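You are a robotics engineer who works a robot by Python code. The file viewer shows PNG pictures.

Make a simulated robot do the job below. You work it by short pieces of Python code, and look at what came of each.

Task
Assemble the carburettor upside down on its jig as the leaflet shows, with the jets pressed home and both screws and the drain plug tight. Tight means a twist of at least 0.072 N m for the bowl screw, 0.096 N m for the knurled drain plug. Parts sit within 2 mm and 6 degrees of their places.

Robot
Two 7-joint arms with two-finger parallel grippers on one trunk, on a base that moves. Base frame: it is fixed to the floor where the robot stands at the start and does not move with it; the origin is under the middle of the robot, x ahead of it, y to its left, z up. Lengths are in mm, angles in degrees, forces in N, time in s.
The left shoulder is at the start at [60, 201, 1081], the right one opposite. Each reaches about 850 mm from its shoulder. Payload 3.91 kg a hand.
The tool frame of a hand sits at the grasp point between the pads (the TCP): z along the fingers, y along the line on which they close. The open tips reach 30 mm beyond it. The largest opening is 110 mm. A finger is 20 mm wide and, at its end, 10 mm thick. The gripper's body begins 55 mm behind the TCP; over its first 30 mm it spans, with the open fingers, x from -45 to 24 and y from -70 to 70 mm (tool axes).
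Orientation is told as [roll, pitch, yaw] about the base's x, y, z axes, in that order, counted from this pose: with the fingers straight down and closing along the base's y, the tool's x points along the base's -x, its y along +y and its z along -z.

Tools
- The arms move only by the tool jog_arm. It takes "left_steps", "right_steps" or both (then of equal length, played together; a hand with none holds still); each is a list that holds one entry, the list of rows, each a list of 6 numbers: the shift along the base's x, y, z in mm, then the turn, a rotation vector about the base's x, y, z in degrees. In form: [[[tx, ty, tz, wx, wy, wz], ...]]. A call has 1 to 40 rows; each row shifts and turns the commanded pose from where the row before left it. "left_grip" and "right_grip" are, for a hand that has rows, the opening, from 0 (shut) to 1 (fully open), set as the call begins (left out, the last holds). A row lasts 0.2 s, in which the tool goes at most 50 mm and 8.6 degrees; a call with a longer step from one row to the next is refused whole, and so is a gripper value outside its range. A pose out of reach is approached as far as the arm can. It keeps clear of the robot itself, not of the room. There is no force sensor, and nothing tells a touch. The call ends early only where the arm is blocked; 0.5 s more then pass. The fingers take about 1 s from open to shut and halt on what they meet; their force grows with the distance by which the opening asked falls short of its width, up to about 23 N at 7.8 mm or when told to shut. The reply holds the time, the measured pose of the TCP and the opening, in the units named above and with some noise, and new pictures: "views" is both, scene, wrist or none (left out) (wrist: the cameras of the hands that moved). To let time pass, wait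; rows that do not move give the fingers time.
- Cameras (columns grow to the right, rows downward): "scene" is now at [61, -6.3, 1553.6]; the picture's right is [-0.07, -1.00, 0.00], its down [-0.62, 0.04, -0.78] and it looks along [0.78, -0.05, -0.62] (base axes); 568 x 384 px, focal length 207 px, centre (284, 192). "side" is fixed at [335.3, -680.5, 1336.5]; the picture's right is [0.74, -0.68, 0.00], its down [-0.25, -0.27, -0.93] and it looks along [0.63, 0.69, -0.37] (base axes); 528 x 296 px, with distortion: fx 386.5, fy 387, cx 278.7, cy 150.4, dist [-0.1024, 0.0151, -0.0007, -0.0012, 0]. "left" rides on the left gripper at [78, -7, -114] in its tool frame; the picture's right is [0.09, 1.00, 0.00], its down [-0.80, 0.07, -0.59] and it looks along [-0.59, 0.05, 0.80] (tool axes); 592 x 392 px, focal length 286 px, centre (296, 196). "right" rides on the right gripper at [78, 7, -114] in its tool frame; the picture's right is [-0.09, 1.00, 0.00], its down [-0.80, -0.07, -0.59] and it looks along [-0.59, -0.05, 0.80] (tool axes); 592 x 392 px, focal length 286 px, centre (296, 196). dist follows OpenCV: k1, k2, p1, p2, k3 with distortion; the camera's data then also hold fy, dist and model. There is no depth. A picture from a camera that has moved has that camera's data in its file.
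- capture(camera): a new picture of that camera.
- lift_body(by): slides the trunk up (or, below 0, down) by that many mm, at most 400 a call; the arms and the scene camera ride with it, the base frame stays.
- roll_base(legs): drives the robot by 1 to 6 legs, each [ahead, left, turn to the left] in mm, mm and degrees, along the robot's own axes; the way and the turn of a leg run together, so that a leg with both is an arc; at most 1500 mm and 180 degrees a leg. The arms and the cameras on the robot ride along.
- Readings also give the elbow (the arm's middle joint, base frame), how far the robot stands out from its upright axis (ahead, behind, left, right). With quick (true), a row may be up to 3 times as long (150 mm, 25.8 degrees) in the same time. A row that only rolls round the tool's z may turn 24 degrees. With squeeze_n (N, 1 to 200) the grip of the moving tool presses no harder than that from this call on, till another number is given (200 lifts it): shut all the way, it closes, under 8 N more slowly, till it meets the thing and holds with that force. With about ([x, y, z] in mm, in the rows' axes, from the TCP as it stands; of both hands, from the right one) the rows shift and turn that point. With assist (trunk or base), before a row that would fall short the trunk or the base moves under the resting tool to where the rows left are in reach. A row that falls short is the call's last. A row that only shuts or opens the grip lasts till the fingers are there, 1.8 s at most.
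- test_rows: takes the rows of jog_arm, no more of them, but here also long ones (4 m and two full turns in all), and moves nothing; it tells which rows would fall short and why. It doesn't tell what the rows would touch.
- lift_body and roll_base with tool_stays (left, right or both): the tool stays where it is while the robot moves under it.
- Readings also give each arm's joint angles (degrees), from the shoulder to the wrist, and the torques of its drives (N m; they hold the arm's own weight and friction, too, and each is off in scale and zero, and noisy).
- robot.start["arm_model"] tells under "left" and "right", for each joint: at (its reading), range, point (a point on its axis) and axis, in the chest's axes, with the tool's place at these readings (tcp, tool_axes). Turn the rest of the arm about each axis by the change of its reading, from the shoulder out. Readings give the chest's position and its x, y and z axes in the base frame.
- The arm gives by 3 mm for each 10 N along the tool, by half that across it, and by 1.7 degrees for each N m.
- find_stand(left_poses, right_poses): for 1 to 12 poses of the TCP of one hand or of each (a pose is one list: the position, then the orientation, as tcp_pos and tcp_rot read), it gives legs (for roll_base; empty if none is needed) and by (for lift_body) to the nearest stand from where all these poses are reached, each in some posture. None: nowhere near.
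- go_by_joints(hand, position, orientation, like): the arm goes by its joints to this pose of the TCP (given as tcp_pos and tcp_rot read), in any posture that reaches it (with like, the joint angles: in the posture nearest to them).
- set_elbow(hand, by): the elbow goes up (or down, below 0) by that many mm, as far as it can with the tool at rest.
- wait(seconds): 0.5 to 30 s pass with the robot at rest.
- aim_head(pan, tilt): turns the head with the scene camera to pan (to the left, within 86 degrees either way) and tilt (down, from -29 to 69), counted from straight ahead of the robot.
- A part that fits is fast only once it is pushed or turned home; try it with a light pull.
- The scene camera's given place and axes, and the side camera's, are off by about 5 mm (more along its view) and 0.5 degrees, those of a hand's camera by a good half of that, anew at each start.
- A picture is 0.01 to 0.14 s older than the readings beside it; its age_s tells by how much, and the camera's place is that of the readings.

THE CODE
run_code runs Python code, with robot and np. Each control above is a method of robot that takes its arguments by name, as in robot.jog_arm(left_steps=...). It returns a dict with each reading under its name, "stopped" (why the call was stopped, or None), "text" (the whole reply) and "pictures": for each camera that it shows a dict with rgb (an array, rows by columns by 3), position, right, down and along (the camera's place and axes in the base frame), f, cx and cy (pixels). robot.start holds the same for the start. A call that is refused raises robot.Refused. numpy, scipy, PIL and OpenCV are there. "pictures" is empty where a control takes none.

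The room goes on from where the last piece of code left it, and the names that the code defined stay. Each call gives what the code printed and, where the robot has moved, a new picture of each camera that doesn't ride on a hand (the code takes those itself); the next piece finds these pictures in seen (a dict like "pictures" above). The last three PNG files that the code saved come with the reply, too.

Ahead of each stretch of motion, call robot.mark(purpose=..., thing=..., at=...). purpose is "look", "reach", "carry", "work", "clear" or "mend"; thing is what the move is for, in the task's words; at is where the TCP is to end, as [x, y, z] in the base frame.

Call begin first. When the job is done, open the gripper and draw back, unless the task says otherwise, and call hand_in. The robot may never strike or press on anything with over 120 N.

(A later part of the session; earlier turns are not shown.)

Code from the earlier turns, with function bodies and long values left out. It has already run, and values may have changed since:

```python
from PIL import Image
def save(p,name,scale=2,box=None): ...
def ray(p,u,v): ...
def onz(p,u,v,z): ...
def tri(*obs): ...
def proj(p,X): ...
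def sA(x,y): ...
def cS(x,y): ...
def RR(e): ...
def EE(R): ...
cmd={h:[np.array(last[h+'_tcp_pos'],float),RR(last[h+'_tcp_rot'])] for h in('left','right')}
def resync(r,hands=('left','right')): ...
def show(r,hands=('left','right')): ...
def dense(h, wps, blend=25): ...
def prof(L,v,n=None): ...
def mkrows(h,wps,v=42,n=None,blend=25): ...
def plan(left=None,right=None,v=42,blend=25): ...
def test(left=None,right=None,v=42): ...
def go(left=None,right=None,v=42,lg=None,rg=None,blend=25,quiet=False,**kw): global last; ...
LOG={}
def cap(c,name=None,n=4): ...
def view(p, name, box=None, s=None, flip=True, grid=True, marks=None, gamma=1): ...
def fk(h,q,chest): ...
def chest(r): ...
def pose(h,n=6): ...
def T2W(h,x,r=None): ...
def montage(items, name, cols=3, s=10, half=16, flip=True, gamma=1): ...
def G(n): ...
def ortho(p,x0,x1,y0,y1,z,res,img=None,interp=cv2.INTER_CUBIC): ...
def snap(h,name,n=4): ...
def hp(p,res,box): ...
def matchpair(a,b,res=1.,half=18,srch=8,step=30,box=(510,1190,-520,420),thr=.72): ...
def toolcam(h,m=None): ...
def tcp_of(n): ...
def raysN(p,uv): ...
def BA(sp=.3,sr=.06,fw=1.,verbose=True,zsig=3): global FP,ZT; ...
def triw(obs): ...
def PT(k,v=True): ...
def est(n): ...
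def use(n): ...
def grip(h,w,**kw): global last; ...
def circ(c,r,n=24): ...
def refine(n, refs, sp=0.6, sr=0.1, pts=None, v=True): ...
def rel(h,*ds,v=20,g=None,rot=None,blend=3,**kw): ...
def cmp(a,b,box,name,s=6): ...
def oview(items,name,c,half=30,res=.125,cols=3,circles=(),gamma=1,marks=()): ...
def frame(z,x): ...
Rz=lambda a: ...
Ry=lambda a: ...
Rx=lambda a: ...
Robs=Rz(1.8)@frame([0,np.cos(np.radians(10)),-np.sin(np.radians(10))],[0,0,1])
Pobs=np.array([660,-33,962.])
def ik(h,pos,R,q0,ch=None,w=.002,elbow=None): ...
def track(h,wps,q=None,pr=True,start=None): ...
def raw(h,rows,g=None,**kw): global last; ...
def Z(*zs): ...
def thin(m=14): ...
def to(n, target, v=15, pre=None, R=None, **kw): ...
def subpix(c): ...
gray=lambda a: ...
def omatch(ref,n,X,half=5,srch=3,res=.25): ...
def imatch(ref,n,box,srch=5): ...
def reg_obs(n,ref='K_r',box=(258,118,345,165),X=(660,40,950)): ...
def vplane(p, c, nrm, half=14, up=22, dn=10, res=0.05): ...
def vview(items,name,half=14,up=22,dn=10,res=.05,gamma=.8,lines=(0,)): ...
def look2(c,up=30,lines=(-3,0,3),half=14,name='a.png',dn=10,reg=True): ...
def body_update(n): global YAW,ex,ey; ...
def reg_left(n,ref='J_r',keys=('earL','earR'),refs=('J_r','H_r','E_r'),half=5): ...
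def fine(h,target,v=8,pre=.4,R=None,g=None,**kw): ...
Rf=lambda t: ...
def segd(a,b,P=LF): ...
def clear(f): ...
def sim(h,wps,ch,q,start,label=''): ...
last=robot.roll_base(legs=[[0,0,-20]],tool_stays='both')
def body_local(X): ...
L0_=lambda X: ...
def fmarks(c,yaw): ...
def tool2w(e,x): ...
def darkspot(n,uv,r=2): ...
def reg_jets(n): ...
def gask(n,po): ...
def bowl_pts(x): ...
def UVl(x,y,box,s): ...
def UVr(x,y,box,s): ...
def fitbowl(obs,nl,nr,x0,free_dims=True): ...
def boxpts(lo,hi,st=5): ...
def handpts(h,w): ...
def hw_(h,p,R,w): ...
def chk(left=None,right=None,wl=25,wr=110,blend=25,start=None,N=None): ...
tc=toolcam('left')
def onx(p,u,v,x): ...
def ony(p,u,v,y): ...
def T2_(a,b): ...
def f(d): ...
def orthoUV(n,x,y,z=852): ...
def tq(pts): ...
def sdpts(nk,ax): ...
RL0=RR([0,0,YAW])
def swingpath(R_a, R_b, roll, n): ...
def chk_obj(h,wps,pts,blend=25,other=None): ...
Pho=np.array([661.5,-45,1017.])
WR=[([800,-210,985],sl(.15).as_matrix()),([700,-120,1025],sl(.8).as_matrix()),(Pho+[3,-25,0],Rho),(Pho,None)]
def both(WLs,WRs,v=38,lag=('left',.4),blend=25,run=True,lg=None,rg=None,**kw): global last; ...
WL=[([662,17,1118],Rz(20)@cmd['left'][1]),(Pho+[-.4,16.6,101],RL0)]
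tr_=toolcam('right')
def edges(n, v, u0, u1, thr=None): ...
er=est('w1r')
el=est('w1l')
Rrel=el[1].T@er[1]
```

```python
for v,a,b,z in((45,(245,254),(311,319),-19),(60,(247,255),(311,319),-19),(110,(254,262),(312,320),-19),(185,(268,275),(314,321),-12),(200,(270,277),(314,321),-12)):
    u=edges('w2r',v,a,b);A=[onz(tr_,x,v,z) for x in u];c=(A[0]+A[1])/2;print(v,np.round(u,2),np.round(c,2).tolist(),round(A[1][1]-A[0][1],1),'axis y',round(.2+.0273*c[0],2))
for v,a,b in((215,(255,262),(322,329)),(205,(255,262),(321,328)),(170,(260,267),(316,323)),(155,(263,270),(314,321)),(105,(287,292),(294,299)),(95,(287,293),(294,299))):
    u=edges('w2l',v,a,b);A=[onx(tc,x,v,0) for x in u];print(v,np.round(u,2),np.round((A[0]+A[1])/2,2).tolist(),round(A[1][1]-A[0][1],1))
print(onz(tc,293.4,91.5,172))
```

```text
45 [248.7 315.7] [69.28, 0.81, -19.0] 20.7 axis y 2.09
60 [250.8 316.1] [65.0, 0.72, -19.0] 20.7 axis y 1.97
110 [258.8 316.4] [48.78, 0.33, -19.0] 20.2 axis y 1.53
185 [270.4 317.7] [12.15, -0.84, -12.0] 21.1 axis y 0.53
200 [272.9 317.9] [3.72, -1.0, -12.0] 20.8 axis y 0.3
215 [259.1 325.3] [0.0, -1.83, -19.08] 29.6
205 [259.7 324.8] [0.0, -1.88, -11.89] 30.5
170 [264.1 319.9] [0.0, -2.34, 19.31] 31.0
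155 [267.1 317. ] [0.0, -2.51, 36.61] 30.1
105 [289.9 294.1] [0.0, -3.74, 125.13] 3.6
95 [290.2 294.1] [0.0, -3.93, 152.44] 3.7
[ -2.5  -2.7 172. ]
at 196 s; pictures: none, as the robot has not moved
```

```python
def ho_meas(n):
    snap('left',n+'l');snap('right',n+'r')
    for v,a,b,z in((45,(245,258),(311,323),-19),(110,(254,266),(312,323),-19),(200,(270,280),(314,322),-12)):
        u=edges(n+'r',v,a,b);A=[onz(tr_,x,v,z) for x in u];c=(A[0]+A[1])/2;print(v,np.round(u,2),np.round(c,2).tolist(),round(A[1][1]-A[0][1],1),'axis-finger',round(.2+.0273*c[0]-c[1],2))
    for v,a,b in((205,(256,268),(321,332)),(170,(260,272),(316,327)),(155,(263,274),(314,325)),(105,(288,295),(296,302)),(95,(288,295),(296,302))):
        u=edges(n+'l',v,a,b);A=[onx(tc,x,v,0) for x in u];print(v,np.round(u,2),np.round((A[0]+A[1])/2,2).tolist(),round(A[1][1]-A[0][1],1))
rel('left',[1.2,-1.8,-1],v=2,rot=[-.5,0,0])
ho_meas('w3')
view(G('w3l'),'a.png',box=(280,78,312,116),s=22,marks=[]);print(proj(tc,[0,0,176.5]),proj(tc,[0,0,161]))
```

```text
left [ 662.4  -27.7 1045.1] [-0.2  1.7  1.3] w 45.8 q [-38.7  21.3 -32.4 117.1 -10.2  49.3  36.4] elb [478.4, 110.0, 1456.3]
t 197.1 stopped None chest [252.5, -59.4, 1136.0] base [244.9, -59.9, -20.3]
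 err [-0.7 -0.3  0.1]
45 [250.6 321.4] [69.17, 1.96, -19.0] 21.8 axis-finger 0.12
110 [260.9 321.1] [48.68, 1.51, -19.0] 21.1 axis-finger 0.02
200 [274.8 320.9] [3.62, 0.14, -12.0] 21.4 axis-finger 0.16
205 [264.9 331.7] [0.0, 0.99, -11.57] 31.4
170 [269.6 326.1] [0.0, 0.93, 19.79] 31.6
155 [272.4 323.1] [0.0, 0.94, 37.17] 30.9
105 [295.  301.8] [0.0, 1.7, 126.53] 5.9
95 [295.1 298.7] [0.0, 0.48, 153.71] 3.4
[296.3  87.8] [296.4  92.6]
at 197 s; pictures: scene, side, a.png
```

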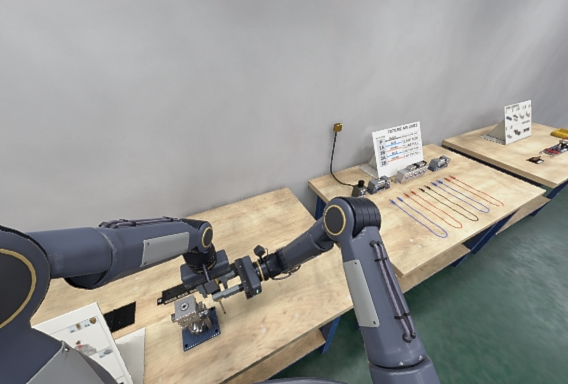

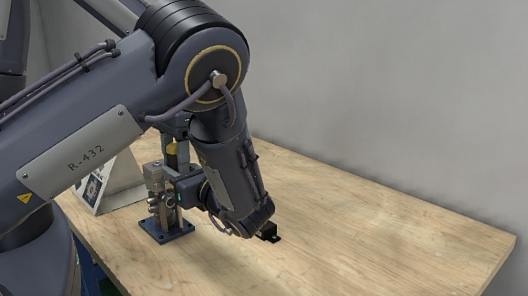

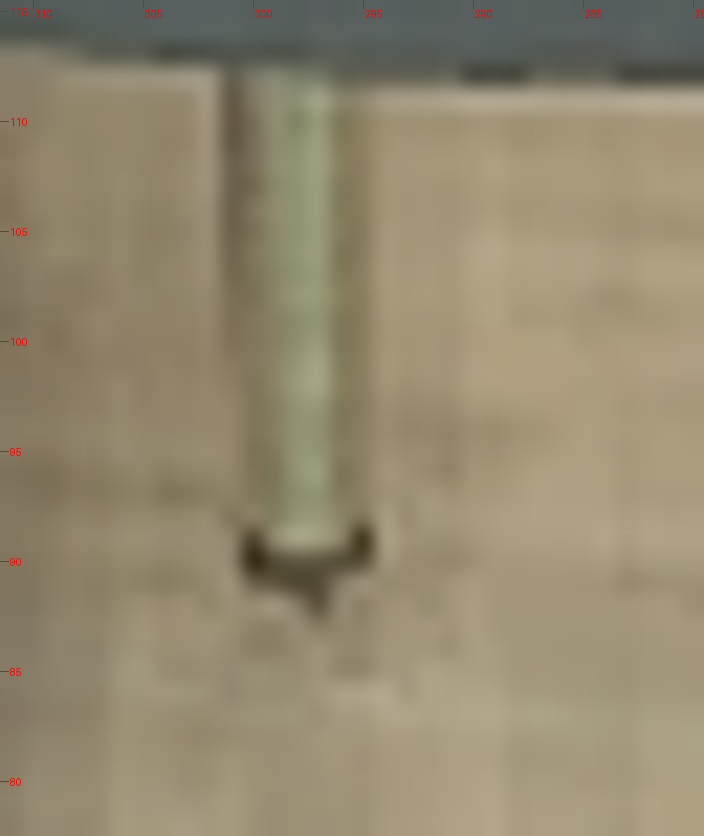

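```python
HO=dict(L=[cmd['left'][0].copy(),cmd['left'][1].copy()],R=[cmd['right'][0].copy(),cmd['right'][1].copy()])
grip('left',0)
snap('left','w4l');snap('right','w4r')
robot.mark(purpose="clear",thing="screwdriver",at=[661.5,-45,1017])
grip('right',110)
snap('left','w5l');snap('right','w5r')
view(G('w5l'),'a.png',box=(230,70,360,240),s=6);view(G('w5r'),'b.png',box=(200,0,380,250),s=4,flip=False)
view(G('w5l'),'c.png',box=(280,78,312,116),s=22)
for v,a,b in((205,(256,268),(321,332)),(130,(272,282),(310,320)),(105,(288,295),(298,304)),(95,(288,296),(298,303))):
    u=edges('w5l',v,a,b);A=[onx(tc,x,v,0) for x in u];print(v,np.round(u,2),np.round((A[0]+A[1])/2,2).tolist(),round(A[1][1]-A[0][1],1))
```

```text
left [ 662.3  -27.2 1045.3] [-0.2  1.4  1.3] w 29.2 q [-38.8  21.1 -32.5 117.3 -10.3  49.1  36.5] elb [476.8, 111.4, 1458.0]
t 198.3 stopped None chest [252.5, -59.3, 1136.0] base [244.9, -59.9, -20.3]
right [ 660.5  -45.3 1017.7] [82.4 89.9 -6.6] w 110.0 q [-15.8  67.4   0.5  94.2  77.6  73.9  26.5] elb [528.4, -339.8, 1289.8]
t 199.7 stopped None chest [252.5, -59.3, 1136.0] base [244.9, -59.9, -20.3]
205 [261.1 330.9] [0.0, -0.08, -11.69] 32.7
130 [278.8 318.5] [0.0, 1.72, 74.26] 28.4
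105 [295.1 298.9] [0.0, 0.51, 126.23] 3.3
95 [288.9 298.7] [0.0, -2.36, 152.9] 9.1
at 200 s; pictures: scene, side, a.png, b.png, c.png
```

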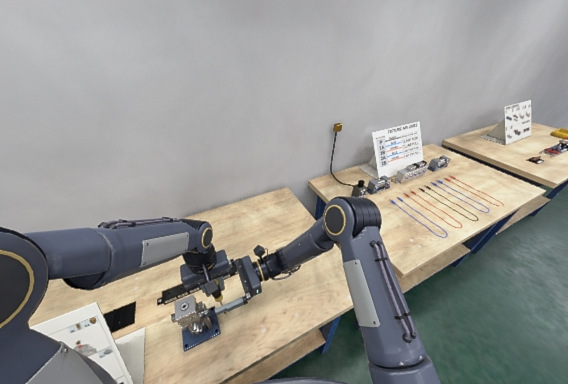

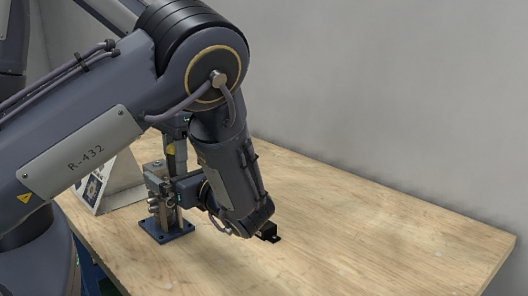

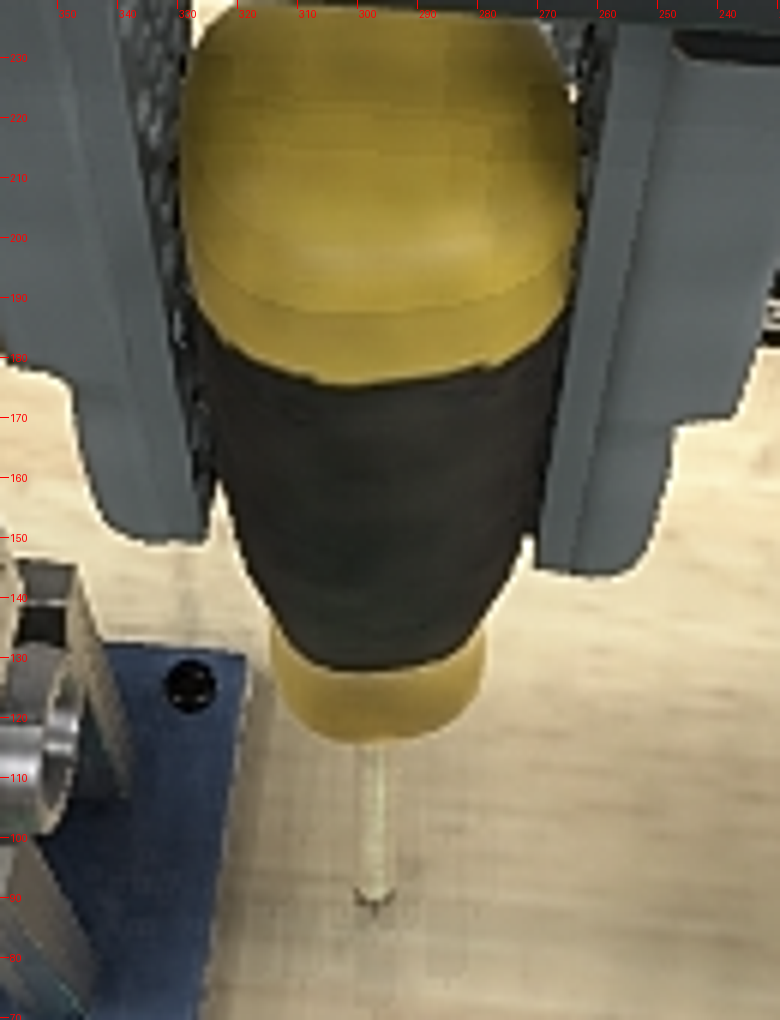

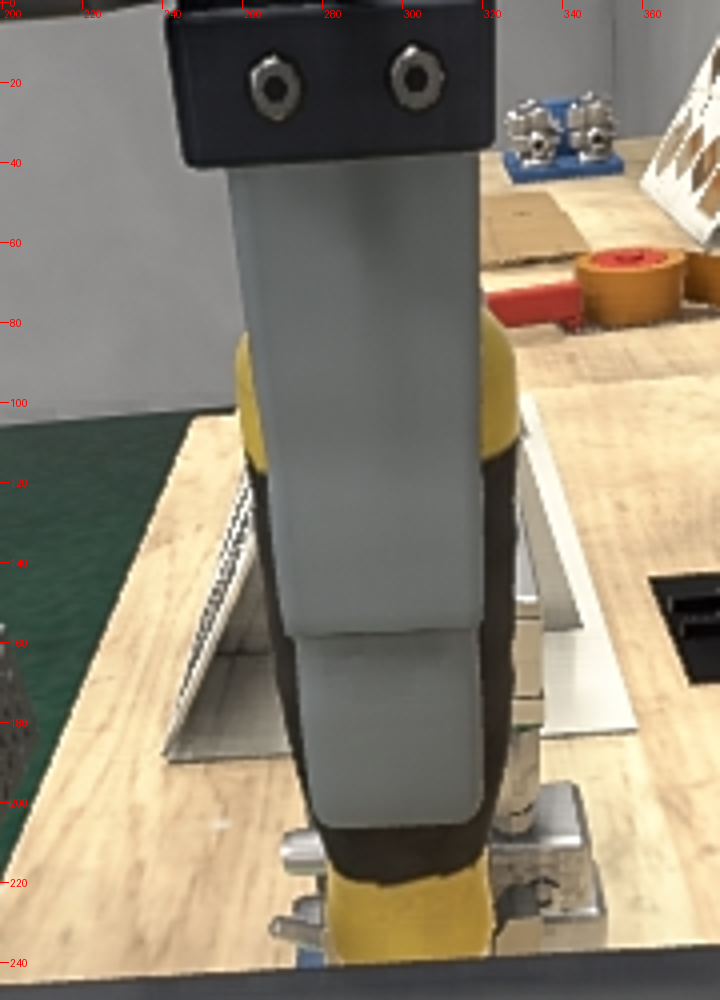

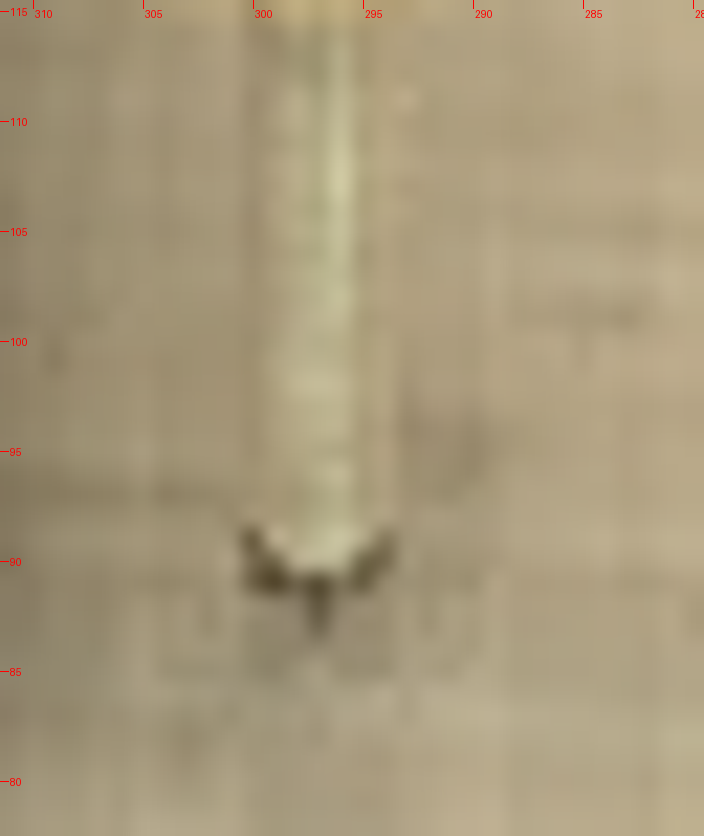

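```python
RD=lambda yaw:RR([0,0,yaw])
pl_=cmd['left'][0];print(Pobs,EE(Robs))
WL=[(pl_+[0,0,60],RD(20)),([661,-20,1175],RD(62)),([661,24,1178],RD(91))]
WR=[(Pobs,Robs)]
chk(left=WL,right=WR,wl=30,wr=110)
SDL=sdpts(np.array([0,0,74.5]),np.array([0,0,-1.]))
chk_obj('left',WL,SDL,blend=25)
sim('left',WL,chest(last),last['left_joint angles'],cmd['left'])
robot.mark(purpose="carry",thing="screwdriver",at=[661,26,1160])
go(left=WL,right=WR,v=34)
snap('left','x1l');snap('right','x1r')
view(G('x1l'),'a.png',box=(240,30,360,150),s=8);view(G('x1r'),'b.png',box=(250,0,350,130),s=8,flip=False)
```

```text
[660. -33. 962.] [ -0.   80.  -88.2]
{'lbowl': (40.4, 0.0), 'lboss': (55.2, 0.0), 'lears': (42.8, 0.0), 'ljig': (53.1, 0.0), 'rbowl': (45.0, 1.0), 'rjig': (15.2, 1.0), 'hands': (37.6, 0.0), 'rears': (48.9, 1.0)}
obj {'bowl': (8.8, 1.0), 'ears': (23.5, 0.94), 'jig': (22.4, 0.0), 'plate': (27.1, 0.0), 'bench': (28.2, 0.0), 'boss': (25.4, 1.0)}
 q [-56.5   2.  -44.7 107.2 -18.8  76.3 128.3] err 0.0 elb [ 419.8  207.6 1456.7] {'up': 255, 'elb': 363, 'fore': 240, 'wr': 201, 'cam': 241, 'body': 171} q7rng 36.0 128.0
left [ 660.4   23.3 1177.7] [ 0.3  0.  91. ] w 29.2 q [-55.7   1.6 -43.5 107.3 -18.8  76.8 128.6] elb [417.8, 208.4, 1455.5]
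right [661.  -34.1 963. ] [  0.7  80.3 -87.7] w 110.0 q [-19.4  71.1  -2.9  92.7  77.   67.2  25.3] elb [541.5, -312.2, 1273.1]
t 204.1 stopped None chest [252.3, -58.9, 1135.0] base [244.9, -59.9, -20.3]
 err [-0.6 -0.7 -0.3]
 err [ 1.  -1.1  1. ]
at 204 s; pictures: scene, side, a.png, b.png
```

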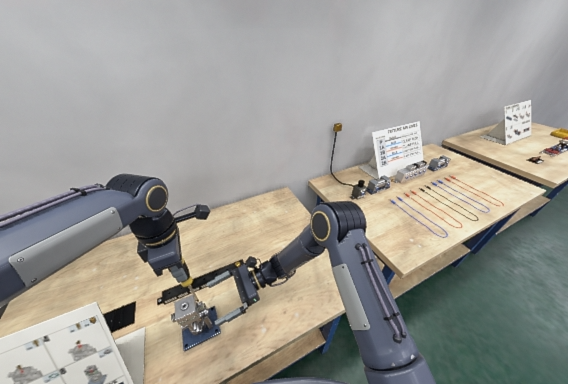

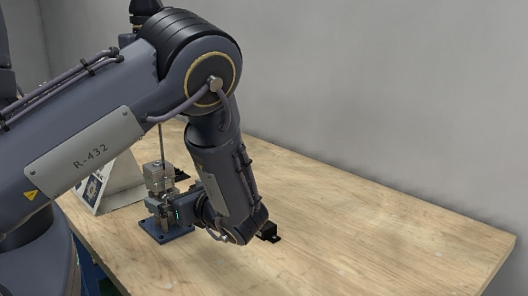

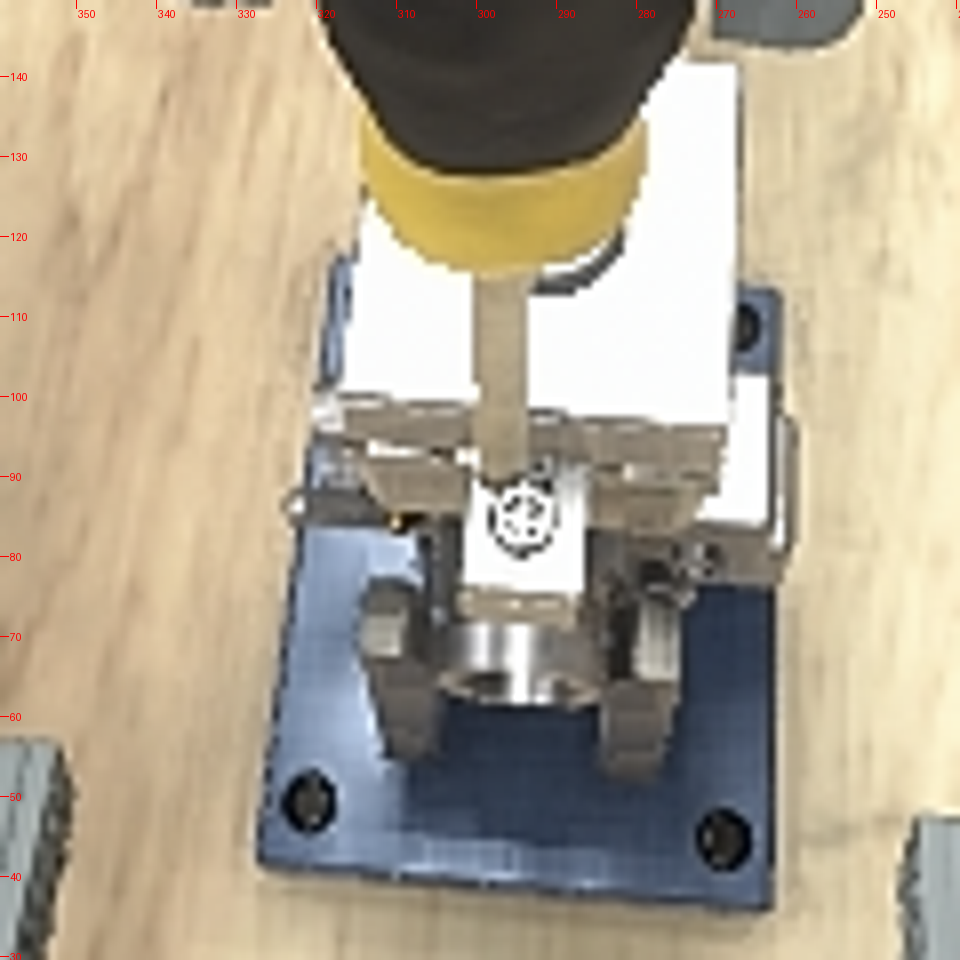

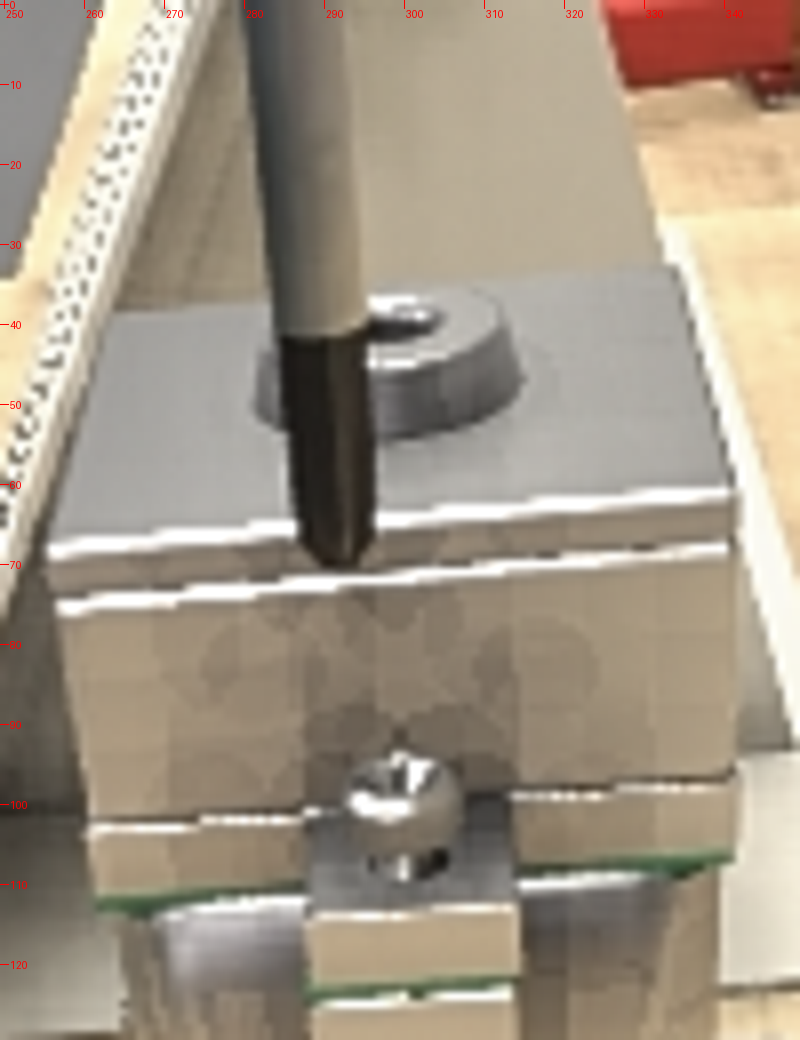

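```python
bx=(240,30,360,150);br=(250,0,350,130)
pl=G('x1l');po=G('x1r')
hs,r_=tri((pl,*UVl(522,517,bx,8)),(po,*UVr(398,772,br,8)));print('screw top',hs,r_)
for nm,a,b in(('lid nL',(340,396),(47,549)),('lid fR',(731,425),(735,493)),('ear',(462,586),(311,912)),('ear',(586,594),(520,903))):
    print(nm,tri((pl,*UVl(*a,bx,8)),(po,*UVr(*b,br,8))))
e=est('x1l');print('tcp',e[0],EE(e[1]))
axp=e[0]+e[1]@[0,.8,177];print('pred tip',axp)
for nm,xy in(('tip',(340,566)),('bound',(323,326)),('top',(298,2))): print(nm,ony(po,*UVr(*xy,br,8),axp[1]))
print('screw in tool',e[1].T@(hs-e[0]))
view(G('x1r'),'a.png',box=(275,35,315,115),s=14,flip=False,gamma=.5)
```

```text
screw top [661.   28.4 982.5] [0.9, 0.9]
lid nL (array([636.2,  36.7, 997.7]), [1.2, 1.2])
lid fR (array([686.8,  38.6, 997.1]), [1.1, 1.1])
ear (array([653.9,  20.6, 975.8]), [0.9, 0.9])
ear (array([669.9,  21.6, 974.8]), [1.2, 1.2])
tcp [ 660.9   25.5 1177.8] [ 0.3 -0.1 90.9]
pred tip [ 659.3   25.9 1000.8]
tip [657.3  25.9 999.3]
bound [ 657.6   25.9 1014.7]
top [ 657.9   25.9 1032.4]
screw in tool [ -2.4  -1.  195.3]
at 204 s; pictures: a.png
```

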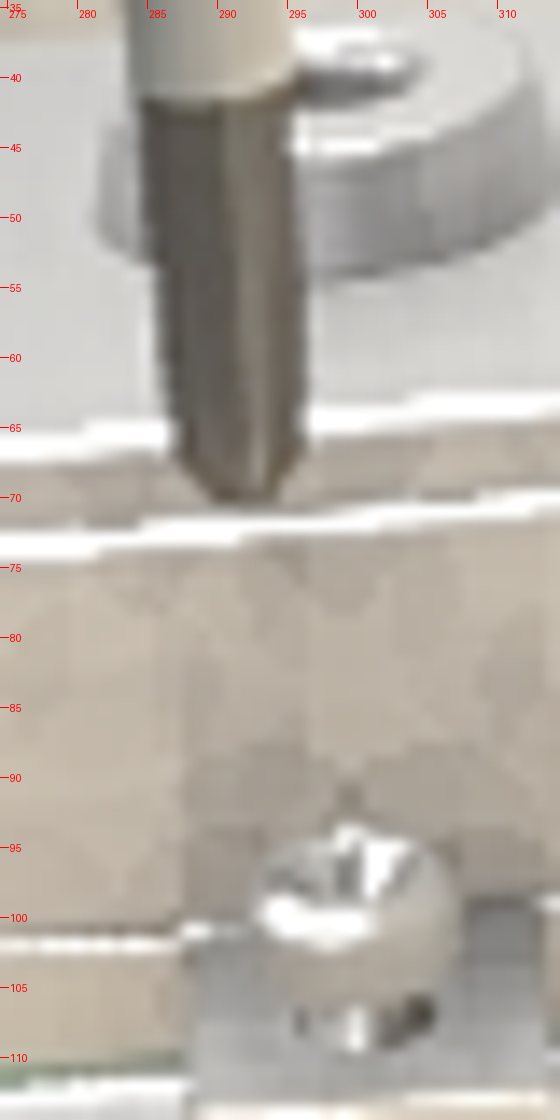

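```python
robot.mark(purpose="work",thing="bowl screw",at=[663,27,1157])
rel('left',[2.6,2.0,-6],[0,0,-8.5],v=14,rot=[0,0,-17])
snap('left','x2l');snap('right','x2r')
BR=(280,70,320,118);BLb=(278,68,314,104)
view(G('x2l'),'a.png',box=BLb,s=20,gamma=1.5);view(G('x2r'),'b.png',box=BR,s=20,flip=False,gamma=.7)
print(last['left_joint torques'])
```

```text
left [ 662.5   25.1 1163. ] [ 0.4  0.1 74. ] w 29.2 q [-53.5   2.7 -43.1 109.  -18.6  73.9 110.6] elb [417.9, 201.0, 1458.5]
t 206.2 stopped None chest [252.3, -58.9, 1135.0] base [244.9, -59.9, -20.3]
 err [-1.1 -0.9 -0.5]
[-1.7, -0.21, 1.42, -8.22, 0.08, -0.15, 0.04]
at 206 s; pictures: scene, side, a.png, b.png
```

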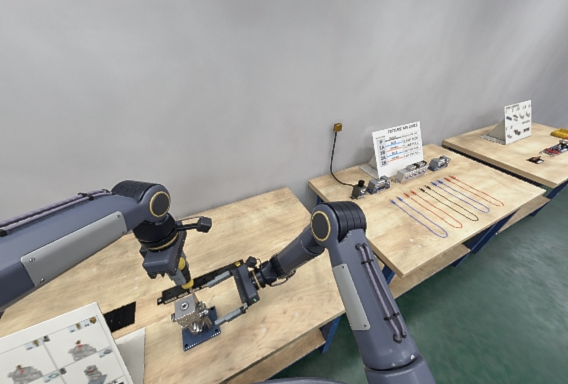

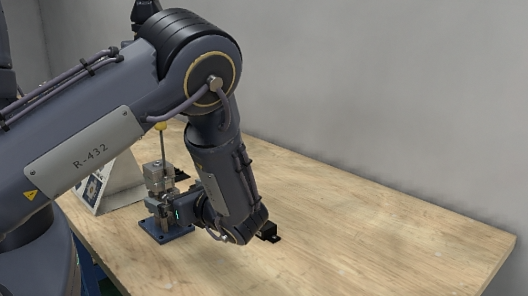

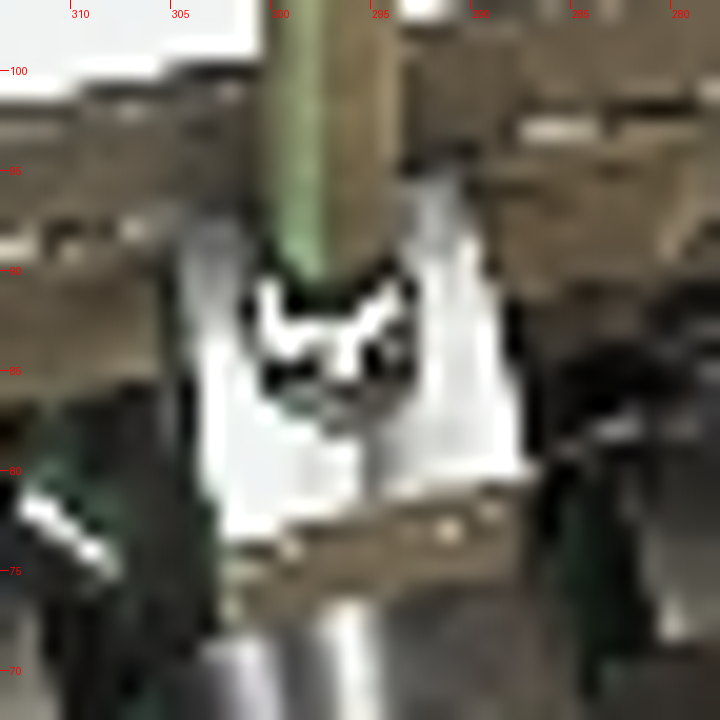

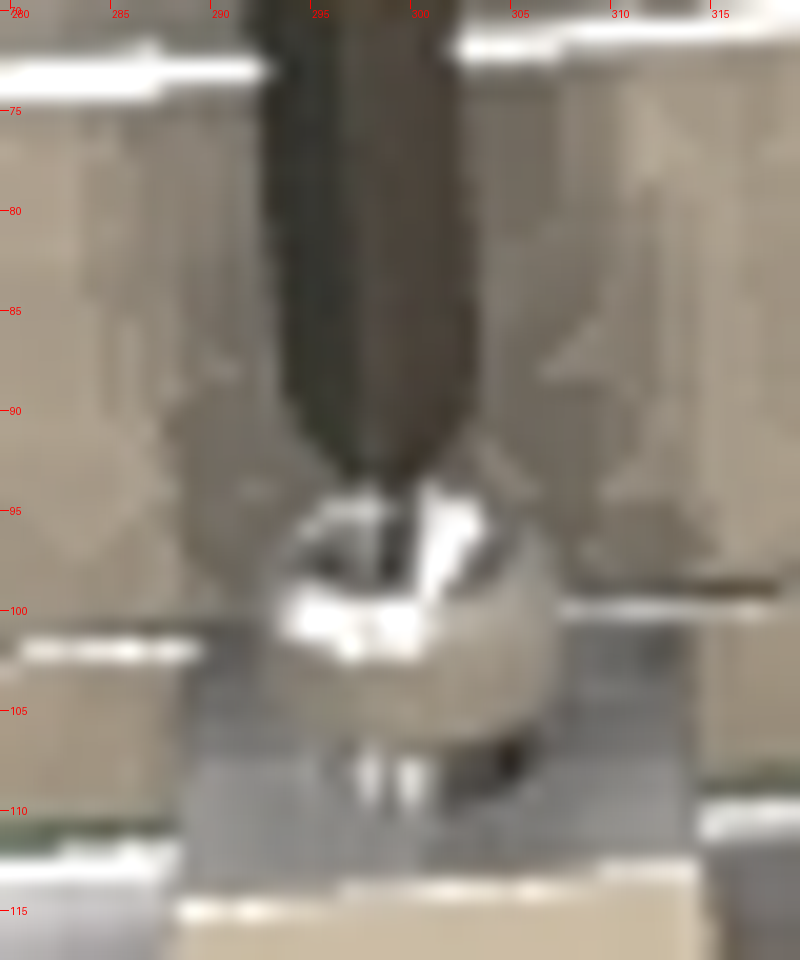

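```python
def obs(n,name='b.png',left=True):
    snap('right',n+'r')
    if left: snap('left',n+'l')
    view(G(n+'r'),name,box=(280,55,320,125),s=14,flip=False,gamma=.7)
    print('tq',last['left_joint torques'])
rel('left',[.4,.3,-1],[0,0,-5],v=3)
obs('x3');view(G('x3l'),'a.png',box=BLb,s=20,gamma=1.5)
```

```text
left [ 663.3   25.4 1158.3] [ 0.4  0.2 74. ] w 29.2 q [-53.    3.1 -43.3 109.5 -18.2  72.8 110. ] elb [420.9, 200.5, 1458.0]
t 207.4 stopped None chest [252.1, -59.0, 1135.1] base [244.9, -59.9, -20.3]
 err [-0.7 -0.9  0.8]
tq [-1.38, -0.49, 0.93, -7.91, -0.07, -0.02, 0.04]
at 207 s; pictures: scene, side, b.png, a.png
```

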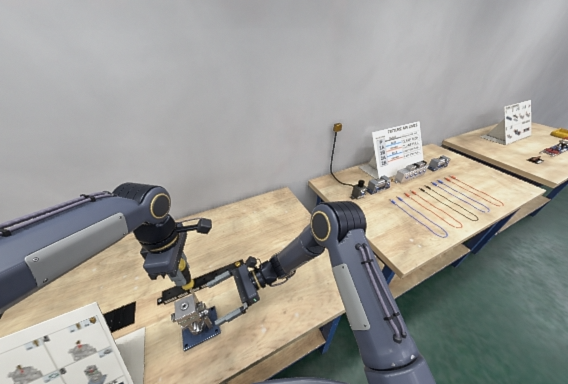

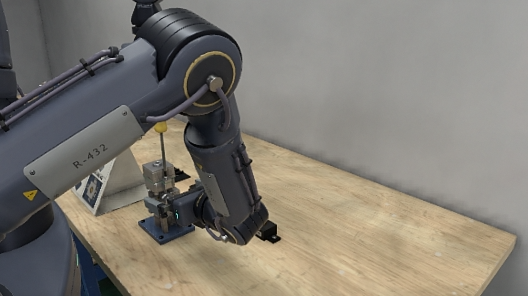

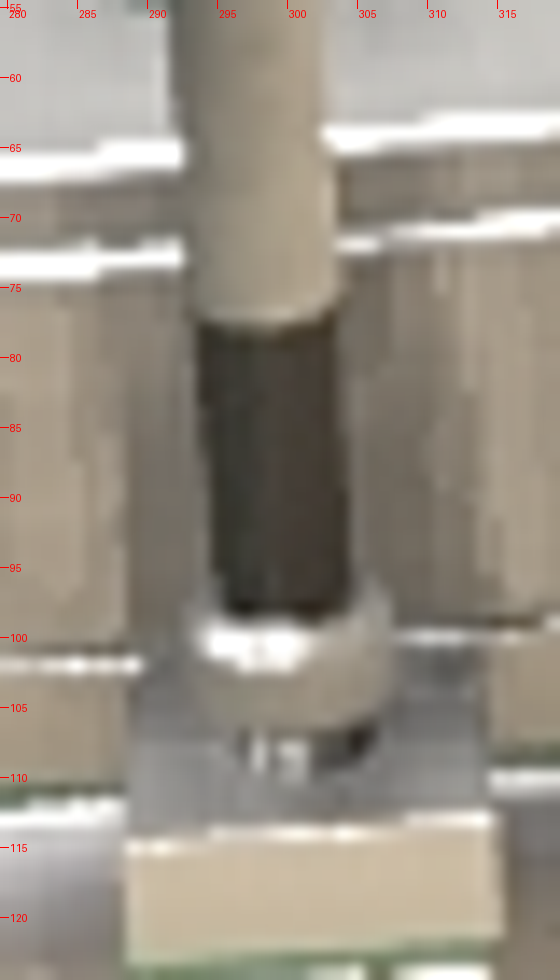

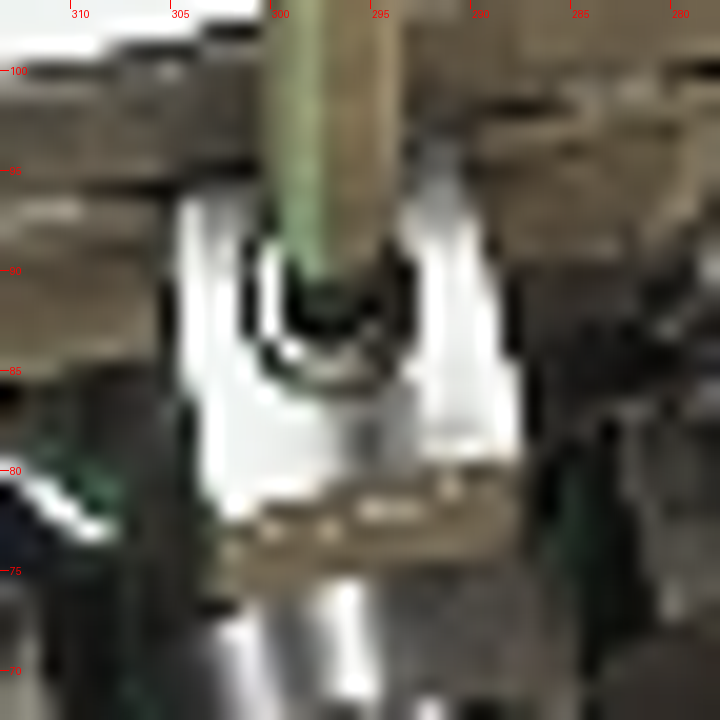

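```python
def roll(deg,mx=23.9,ramp=True):
    n=int(np.ceil(abs(deg)/mx+(1 if ramp else 0)));w=np.ones(n)
    if ramp and n>2: w[0]=w[-1]=.5
    w*=deg/w.sum();return [[0,0,0,0,0,float(x)] for x in w]
def track_obs(n,ref='x3r'):
    a=LOG[n]['rgb'].astype(float).mean(2)
    col=a[60:95,296:301].mean(1);g=col[2:]-col[:-2];i=g.argmin();vb=61+i+.5*(g[i-1]-g[i+1])/(g[i-1]-2*g[i]+g[i+1])
    d,s=imatch(ref,n,(258,138,345,165));d2,s2=imatch(ref,n,(284,111,318,128))
    print(n,'boundary v',round(vb,2),'jig shift',np.round(d,2).tolist(),'ear shift',np.round(d2,2).tolist())
track_obs('x3r')
raw('left',Z(-1.4)+roll(-180))
obs('x4');track_obs('x4r')
montage_=np.hstack([np.array(Image.fromarray(LOG[n]['rgb'][65:125,280:320]).resize((560,840),Image.BICUBIC)) for n in('x3r','x4r')]);Image.fromarray((255*(montage_/255.)**.7).astype(np.uint8)).save('a.png')
```

```text
x3r boundary v 77.85 jig shift [0.0, -0.0] ear shift [-0.0, -0.0]
left [ 663.1   25.9 1157.2] [  -0.3   -0.4 -105.9] w 29.2 q [-41.6   2.5 -31.4 109.7 -19.   72.8 -69.1] elb [425.8, 204.5, 1456.8]
t 209.8 stopped None chest [252.4, -59.1, 1135.4] base [244.9, -59.9, -20.3]
tq [-1.14, -0.6, 0.75, -6.29, -0.15, -0.95, 0.02]
x4r boundary v 79.23 jig shift [0.35, 0.28] ear shift [0.65, 0.79]
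at 210 s; pictures: scene, side, b.png, a.png
```

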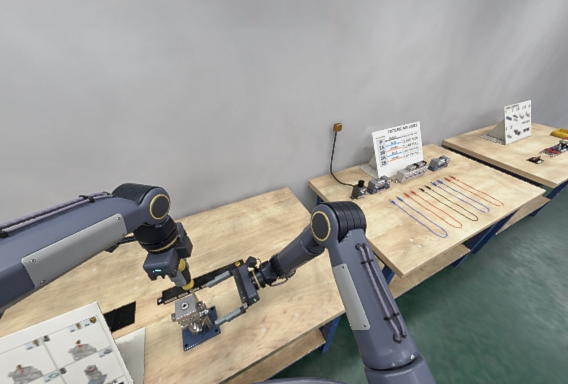

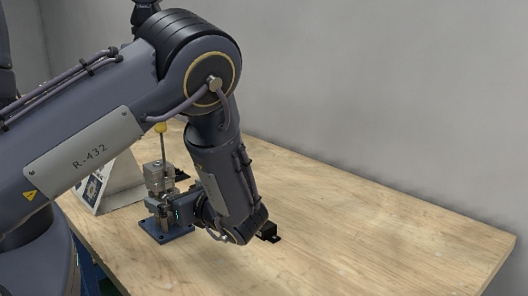

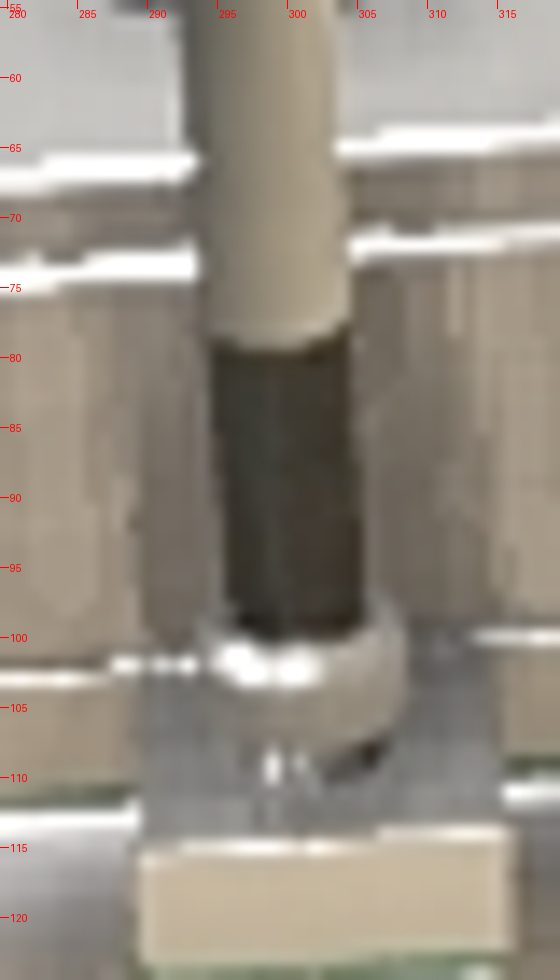

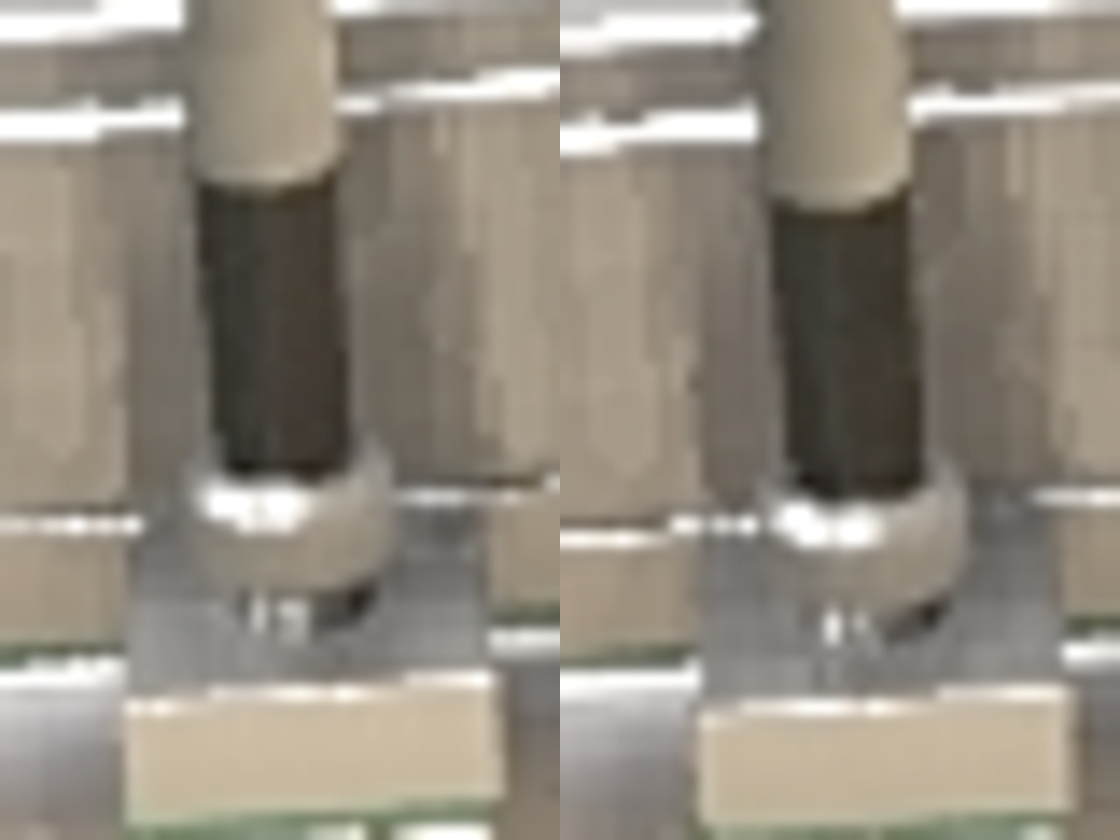

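```python
def strip(ns,name='a.png',box=(280,60,320,125),s=10):
    M=np.hstack([np.array(Image.fromarray(LOG[n]['rgb']).crop(box).resize(((box[2]-box[0])*s,(box[3]-box[1])*s),Image.BICUBIC)) for n in ns]);Image.fromarray((255*(M/255.)**.7).astype(np.uint8)).save(name)
raw('left',roll(-90));snap('right','x5r');print(last['left_joint torques']);track_obs('x5r')
raw('left',Z(4.5,2.6)+roll(270))
obs('x6');track_obs('x6r');view(G('x6l'),'c.png',box=BLb,s=20,gamma=1.5)
strip(['x2r','x3r','x5r','x6r'])
```

```text
left [ 663.5   25.5 1157. ] [  0.2  -0.1 164.1] w 29.2 q [ -36.8    2.4  -26.4  109.8  -19.2   72.7 -158.9] elb [421.5, 204.2, 1457.8]
t 211.2 stopped None chest [252.6, -59.1, 1135.3] base [244.9, -59.9, -20.3]
[-1.29, -1.14, 1.13, -6.72, -0.01, -0.59, 0.01]
x5r boundary v 80.67 jig shift [0.34, 0.94] ear shift [0.97, 1.87]
left [ 662.3   26.1 1161.8] [ 0.1  0.2 74. ] w 29.2 q [-36.7   2.  -25.6 109.3 -19.4  73.9 111.5] elb [423.1, 211.3, 1456.1]
t 214.7 stopped None chest [253.2, -60.6, 1134.6] base [244.9, -59.9, -20.3]
tq [-1.97, -1.63, 1.38, -8.77, 0.06, 0.05, 0.02]
x6r boundary v 70.09 jig shift [-0.08, 0.4] ear shift [1.05, 0.25]
at 215 s; pictures: scene, side, b.png, c.png, a.png
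```

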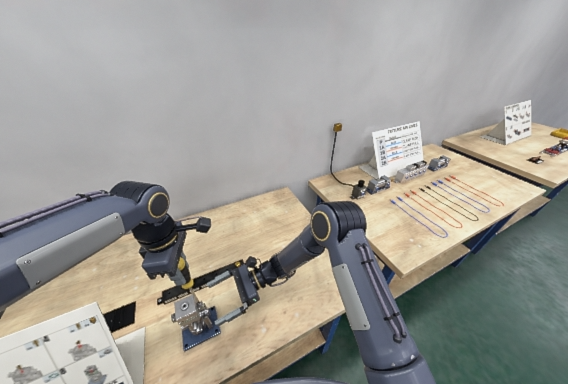

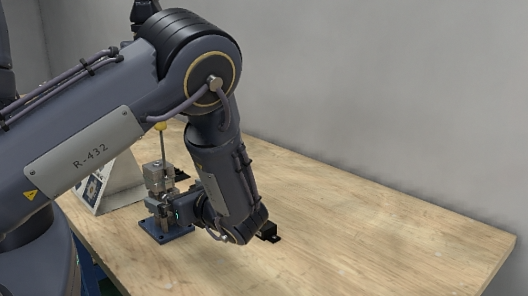

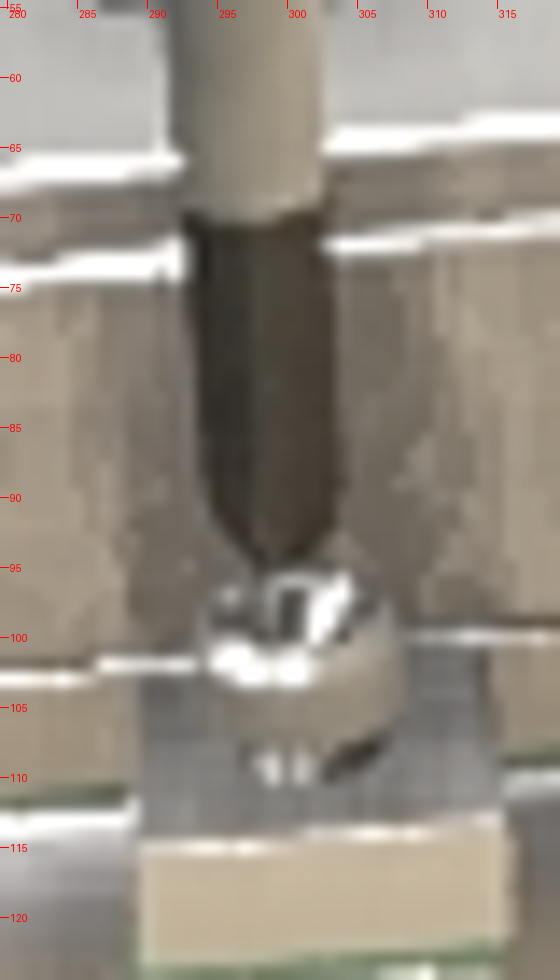

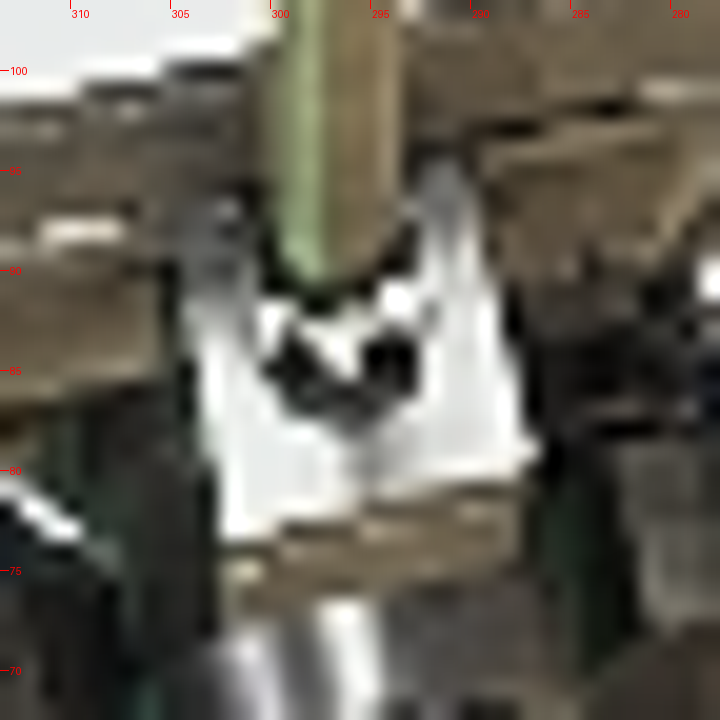

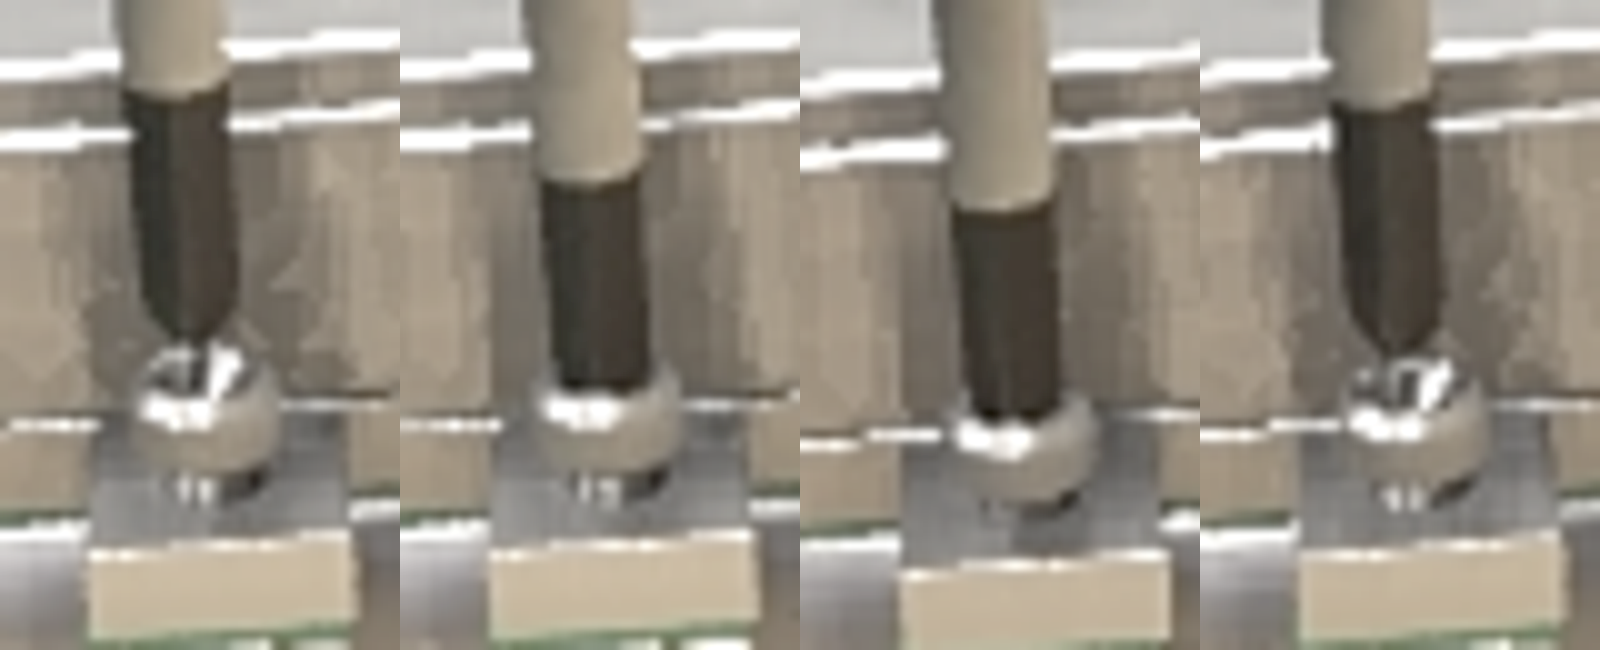

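```python
def stroke(n,dxy,dz,deg=-270):
    raw('left',[[dxy[0],dxy[1],dz*.22,0,0,0]]+Z(dz*.36,dz*.28,dz*.14)+roll(deg))
    snap('right',n+'r');print('tq',last['left_joint torques'],'cmd z',cmd['left'][0][2]);track_obs(n+'r')
def back(n,up=6.5,deg=270):
    raw('left',Z(up*.63,up*.37)+roll(deg));snap('right',n+'r');snap('left',n+'l');print('tq',last['left_joint torques']);track_obs(n+'r');view(G(n+'l'),'c.png',box=BLb,s=20,gamma=1.5)
stroke('x7',(.8,.2),-6.9)
back('x8')
strip(['x3r','x6r','x7r','x8r'],box=(280,60,320,142))
```

```text
left [ 663.5   26.6 1157. ] [  0.3  -0.2 164.3] w 29.2 q [ -24.4    2.3  -13.7  109.8  -19.8   72.9 -158. ] elb [425.6, 211.0, 1453.9]
t 218.4 stopped None chest [252.8, -60.5, 1134.7] base [244.9, -59.9, -20.3]
tq [-1.39, -2.13, 1.03, -6.82, 0.02, -0.65, 0.08] cmd z 1156.3
x7r boundary v 80.7 jig shift [0.05, 0.63] ear shift [0.97, 0.86]
left [ 663.9   26.2 1162.2] [ 0.   0.3 74.2] w 29.2 q [-26.1   2.  -15.  109.3 -19.8  73.8 111.7] elb [425.3, 210.0, 1453.0]
t 221.9 stopped None chest [253.3, -60.6, 1134.6] base [244.9, -59.9, -20.3]
tq [-2.04, -2.83, 1.43, -8.03, 0.06, -0.16, 0.1]
x8r boundary v 71.33 jig shift [-0.23, 0.24] ear shift [0.96, 0.07]
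at 222 s; pictures: scene, side, c.png, a.png
```

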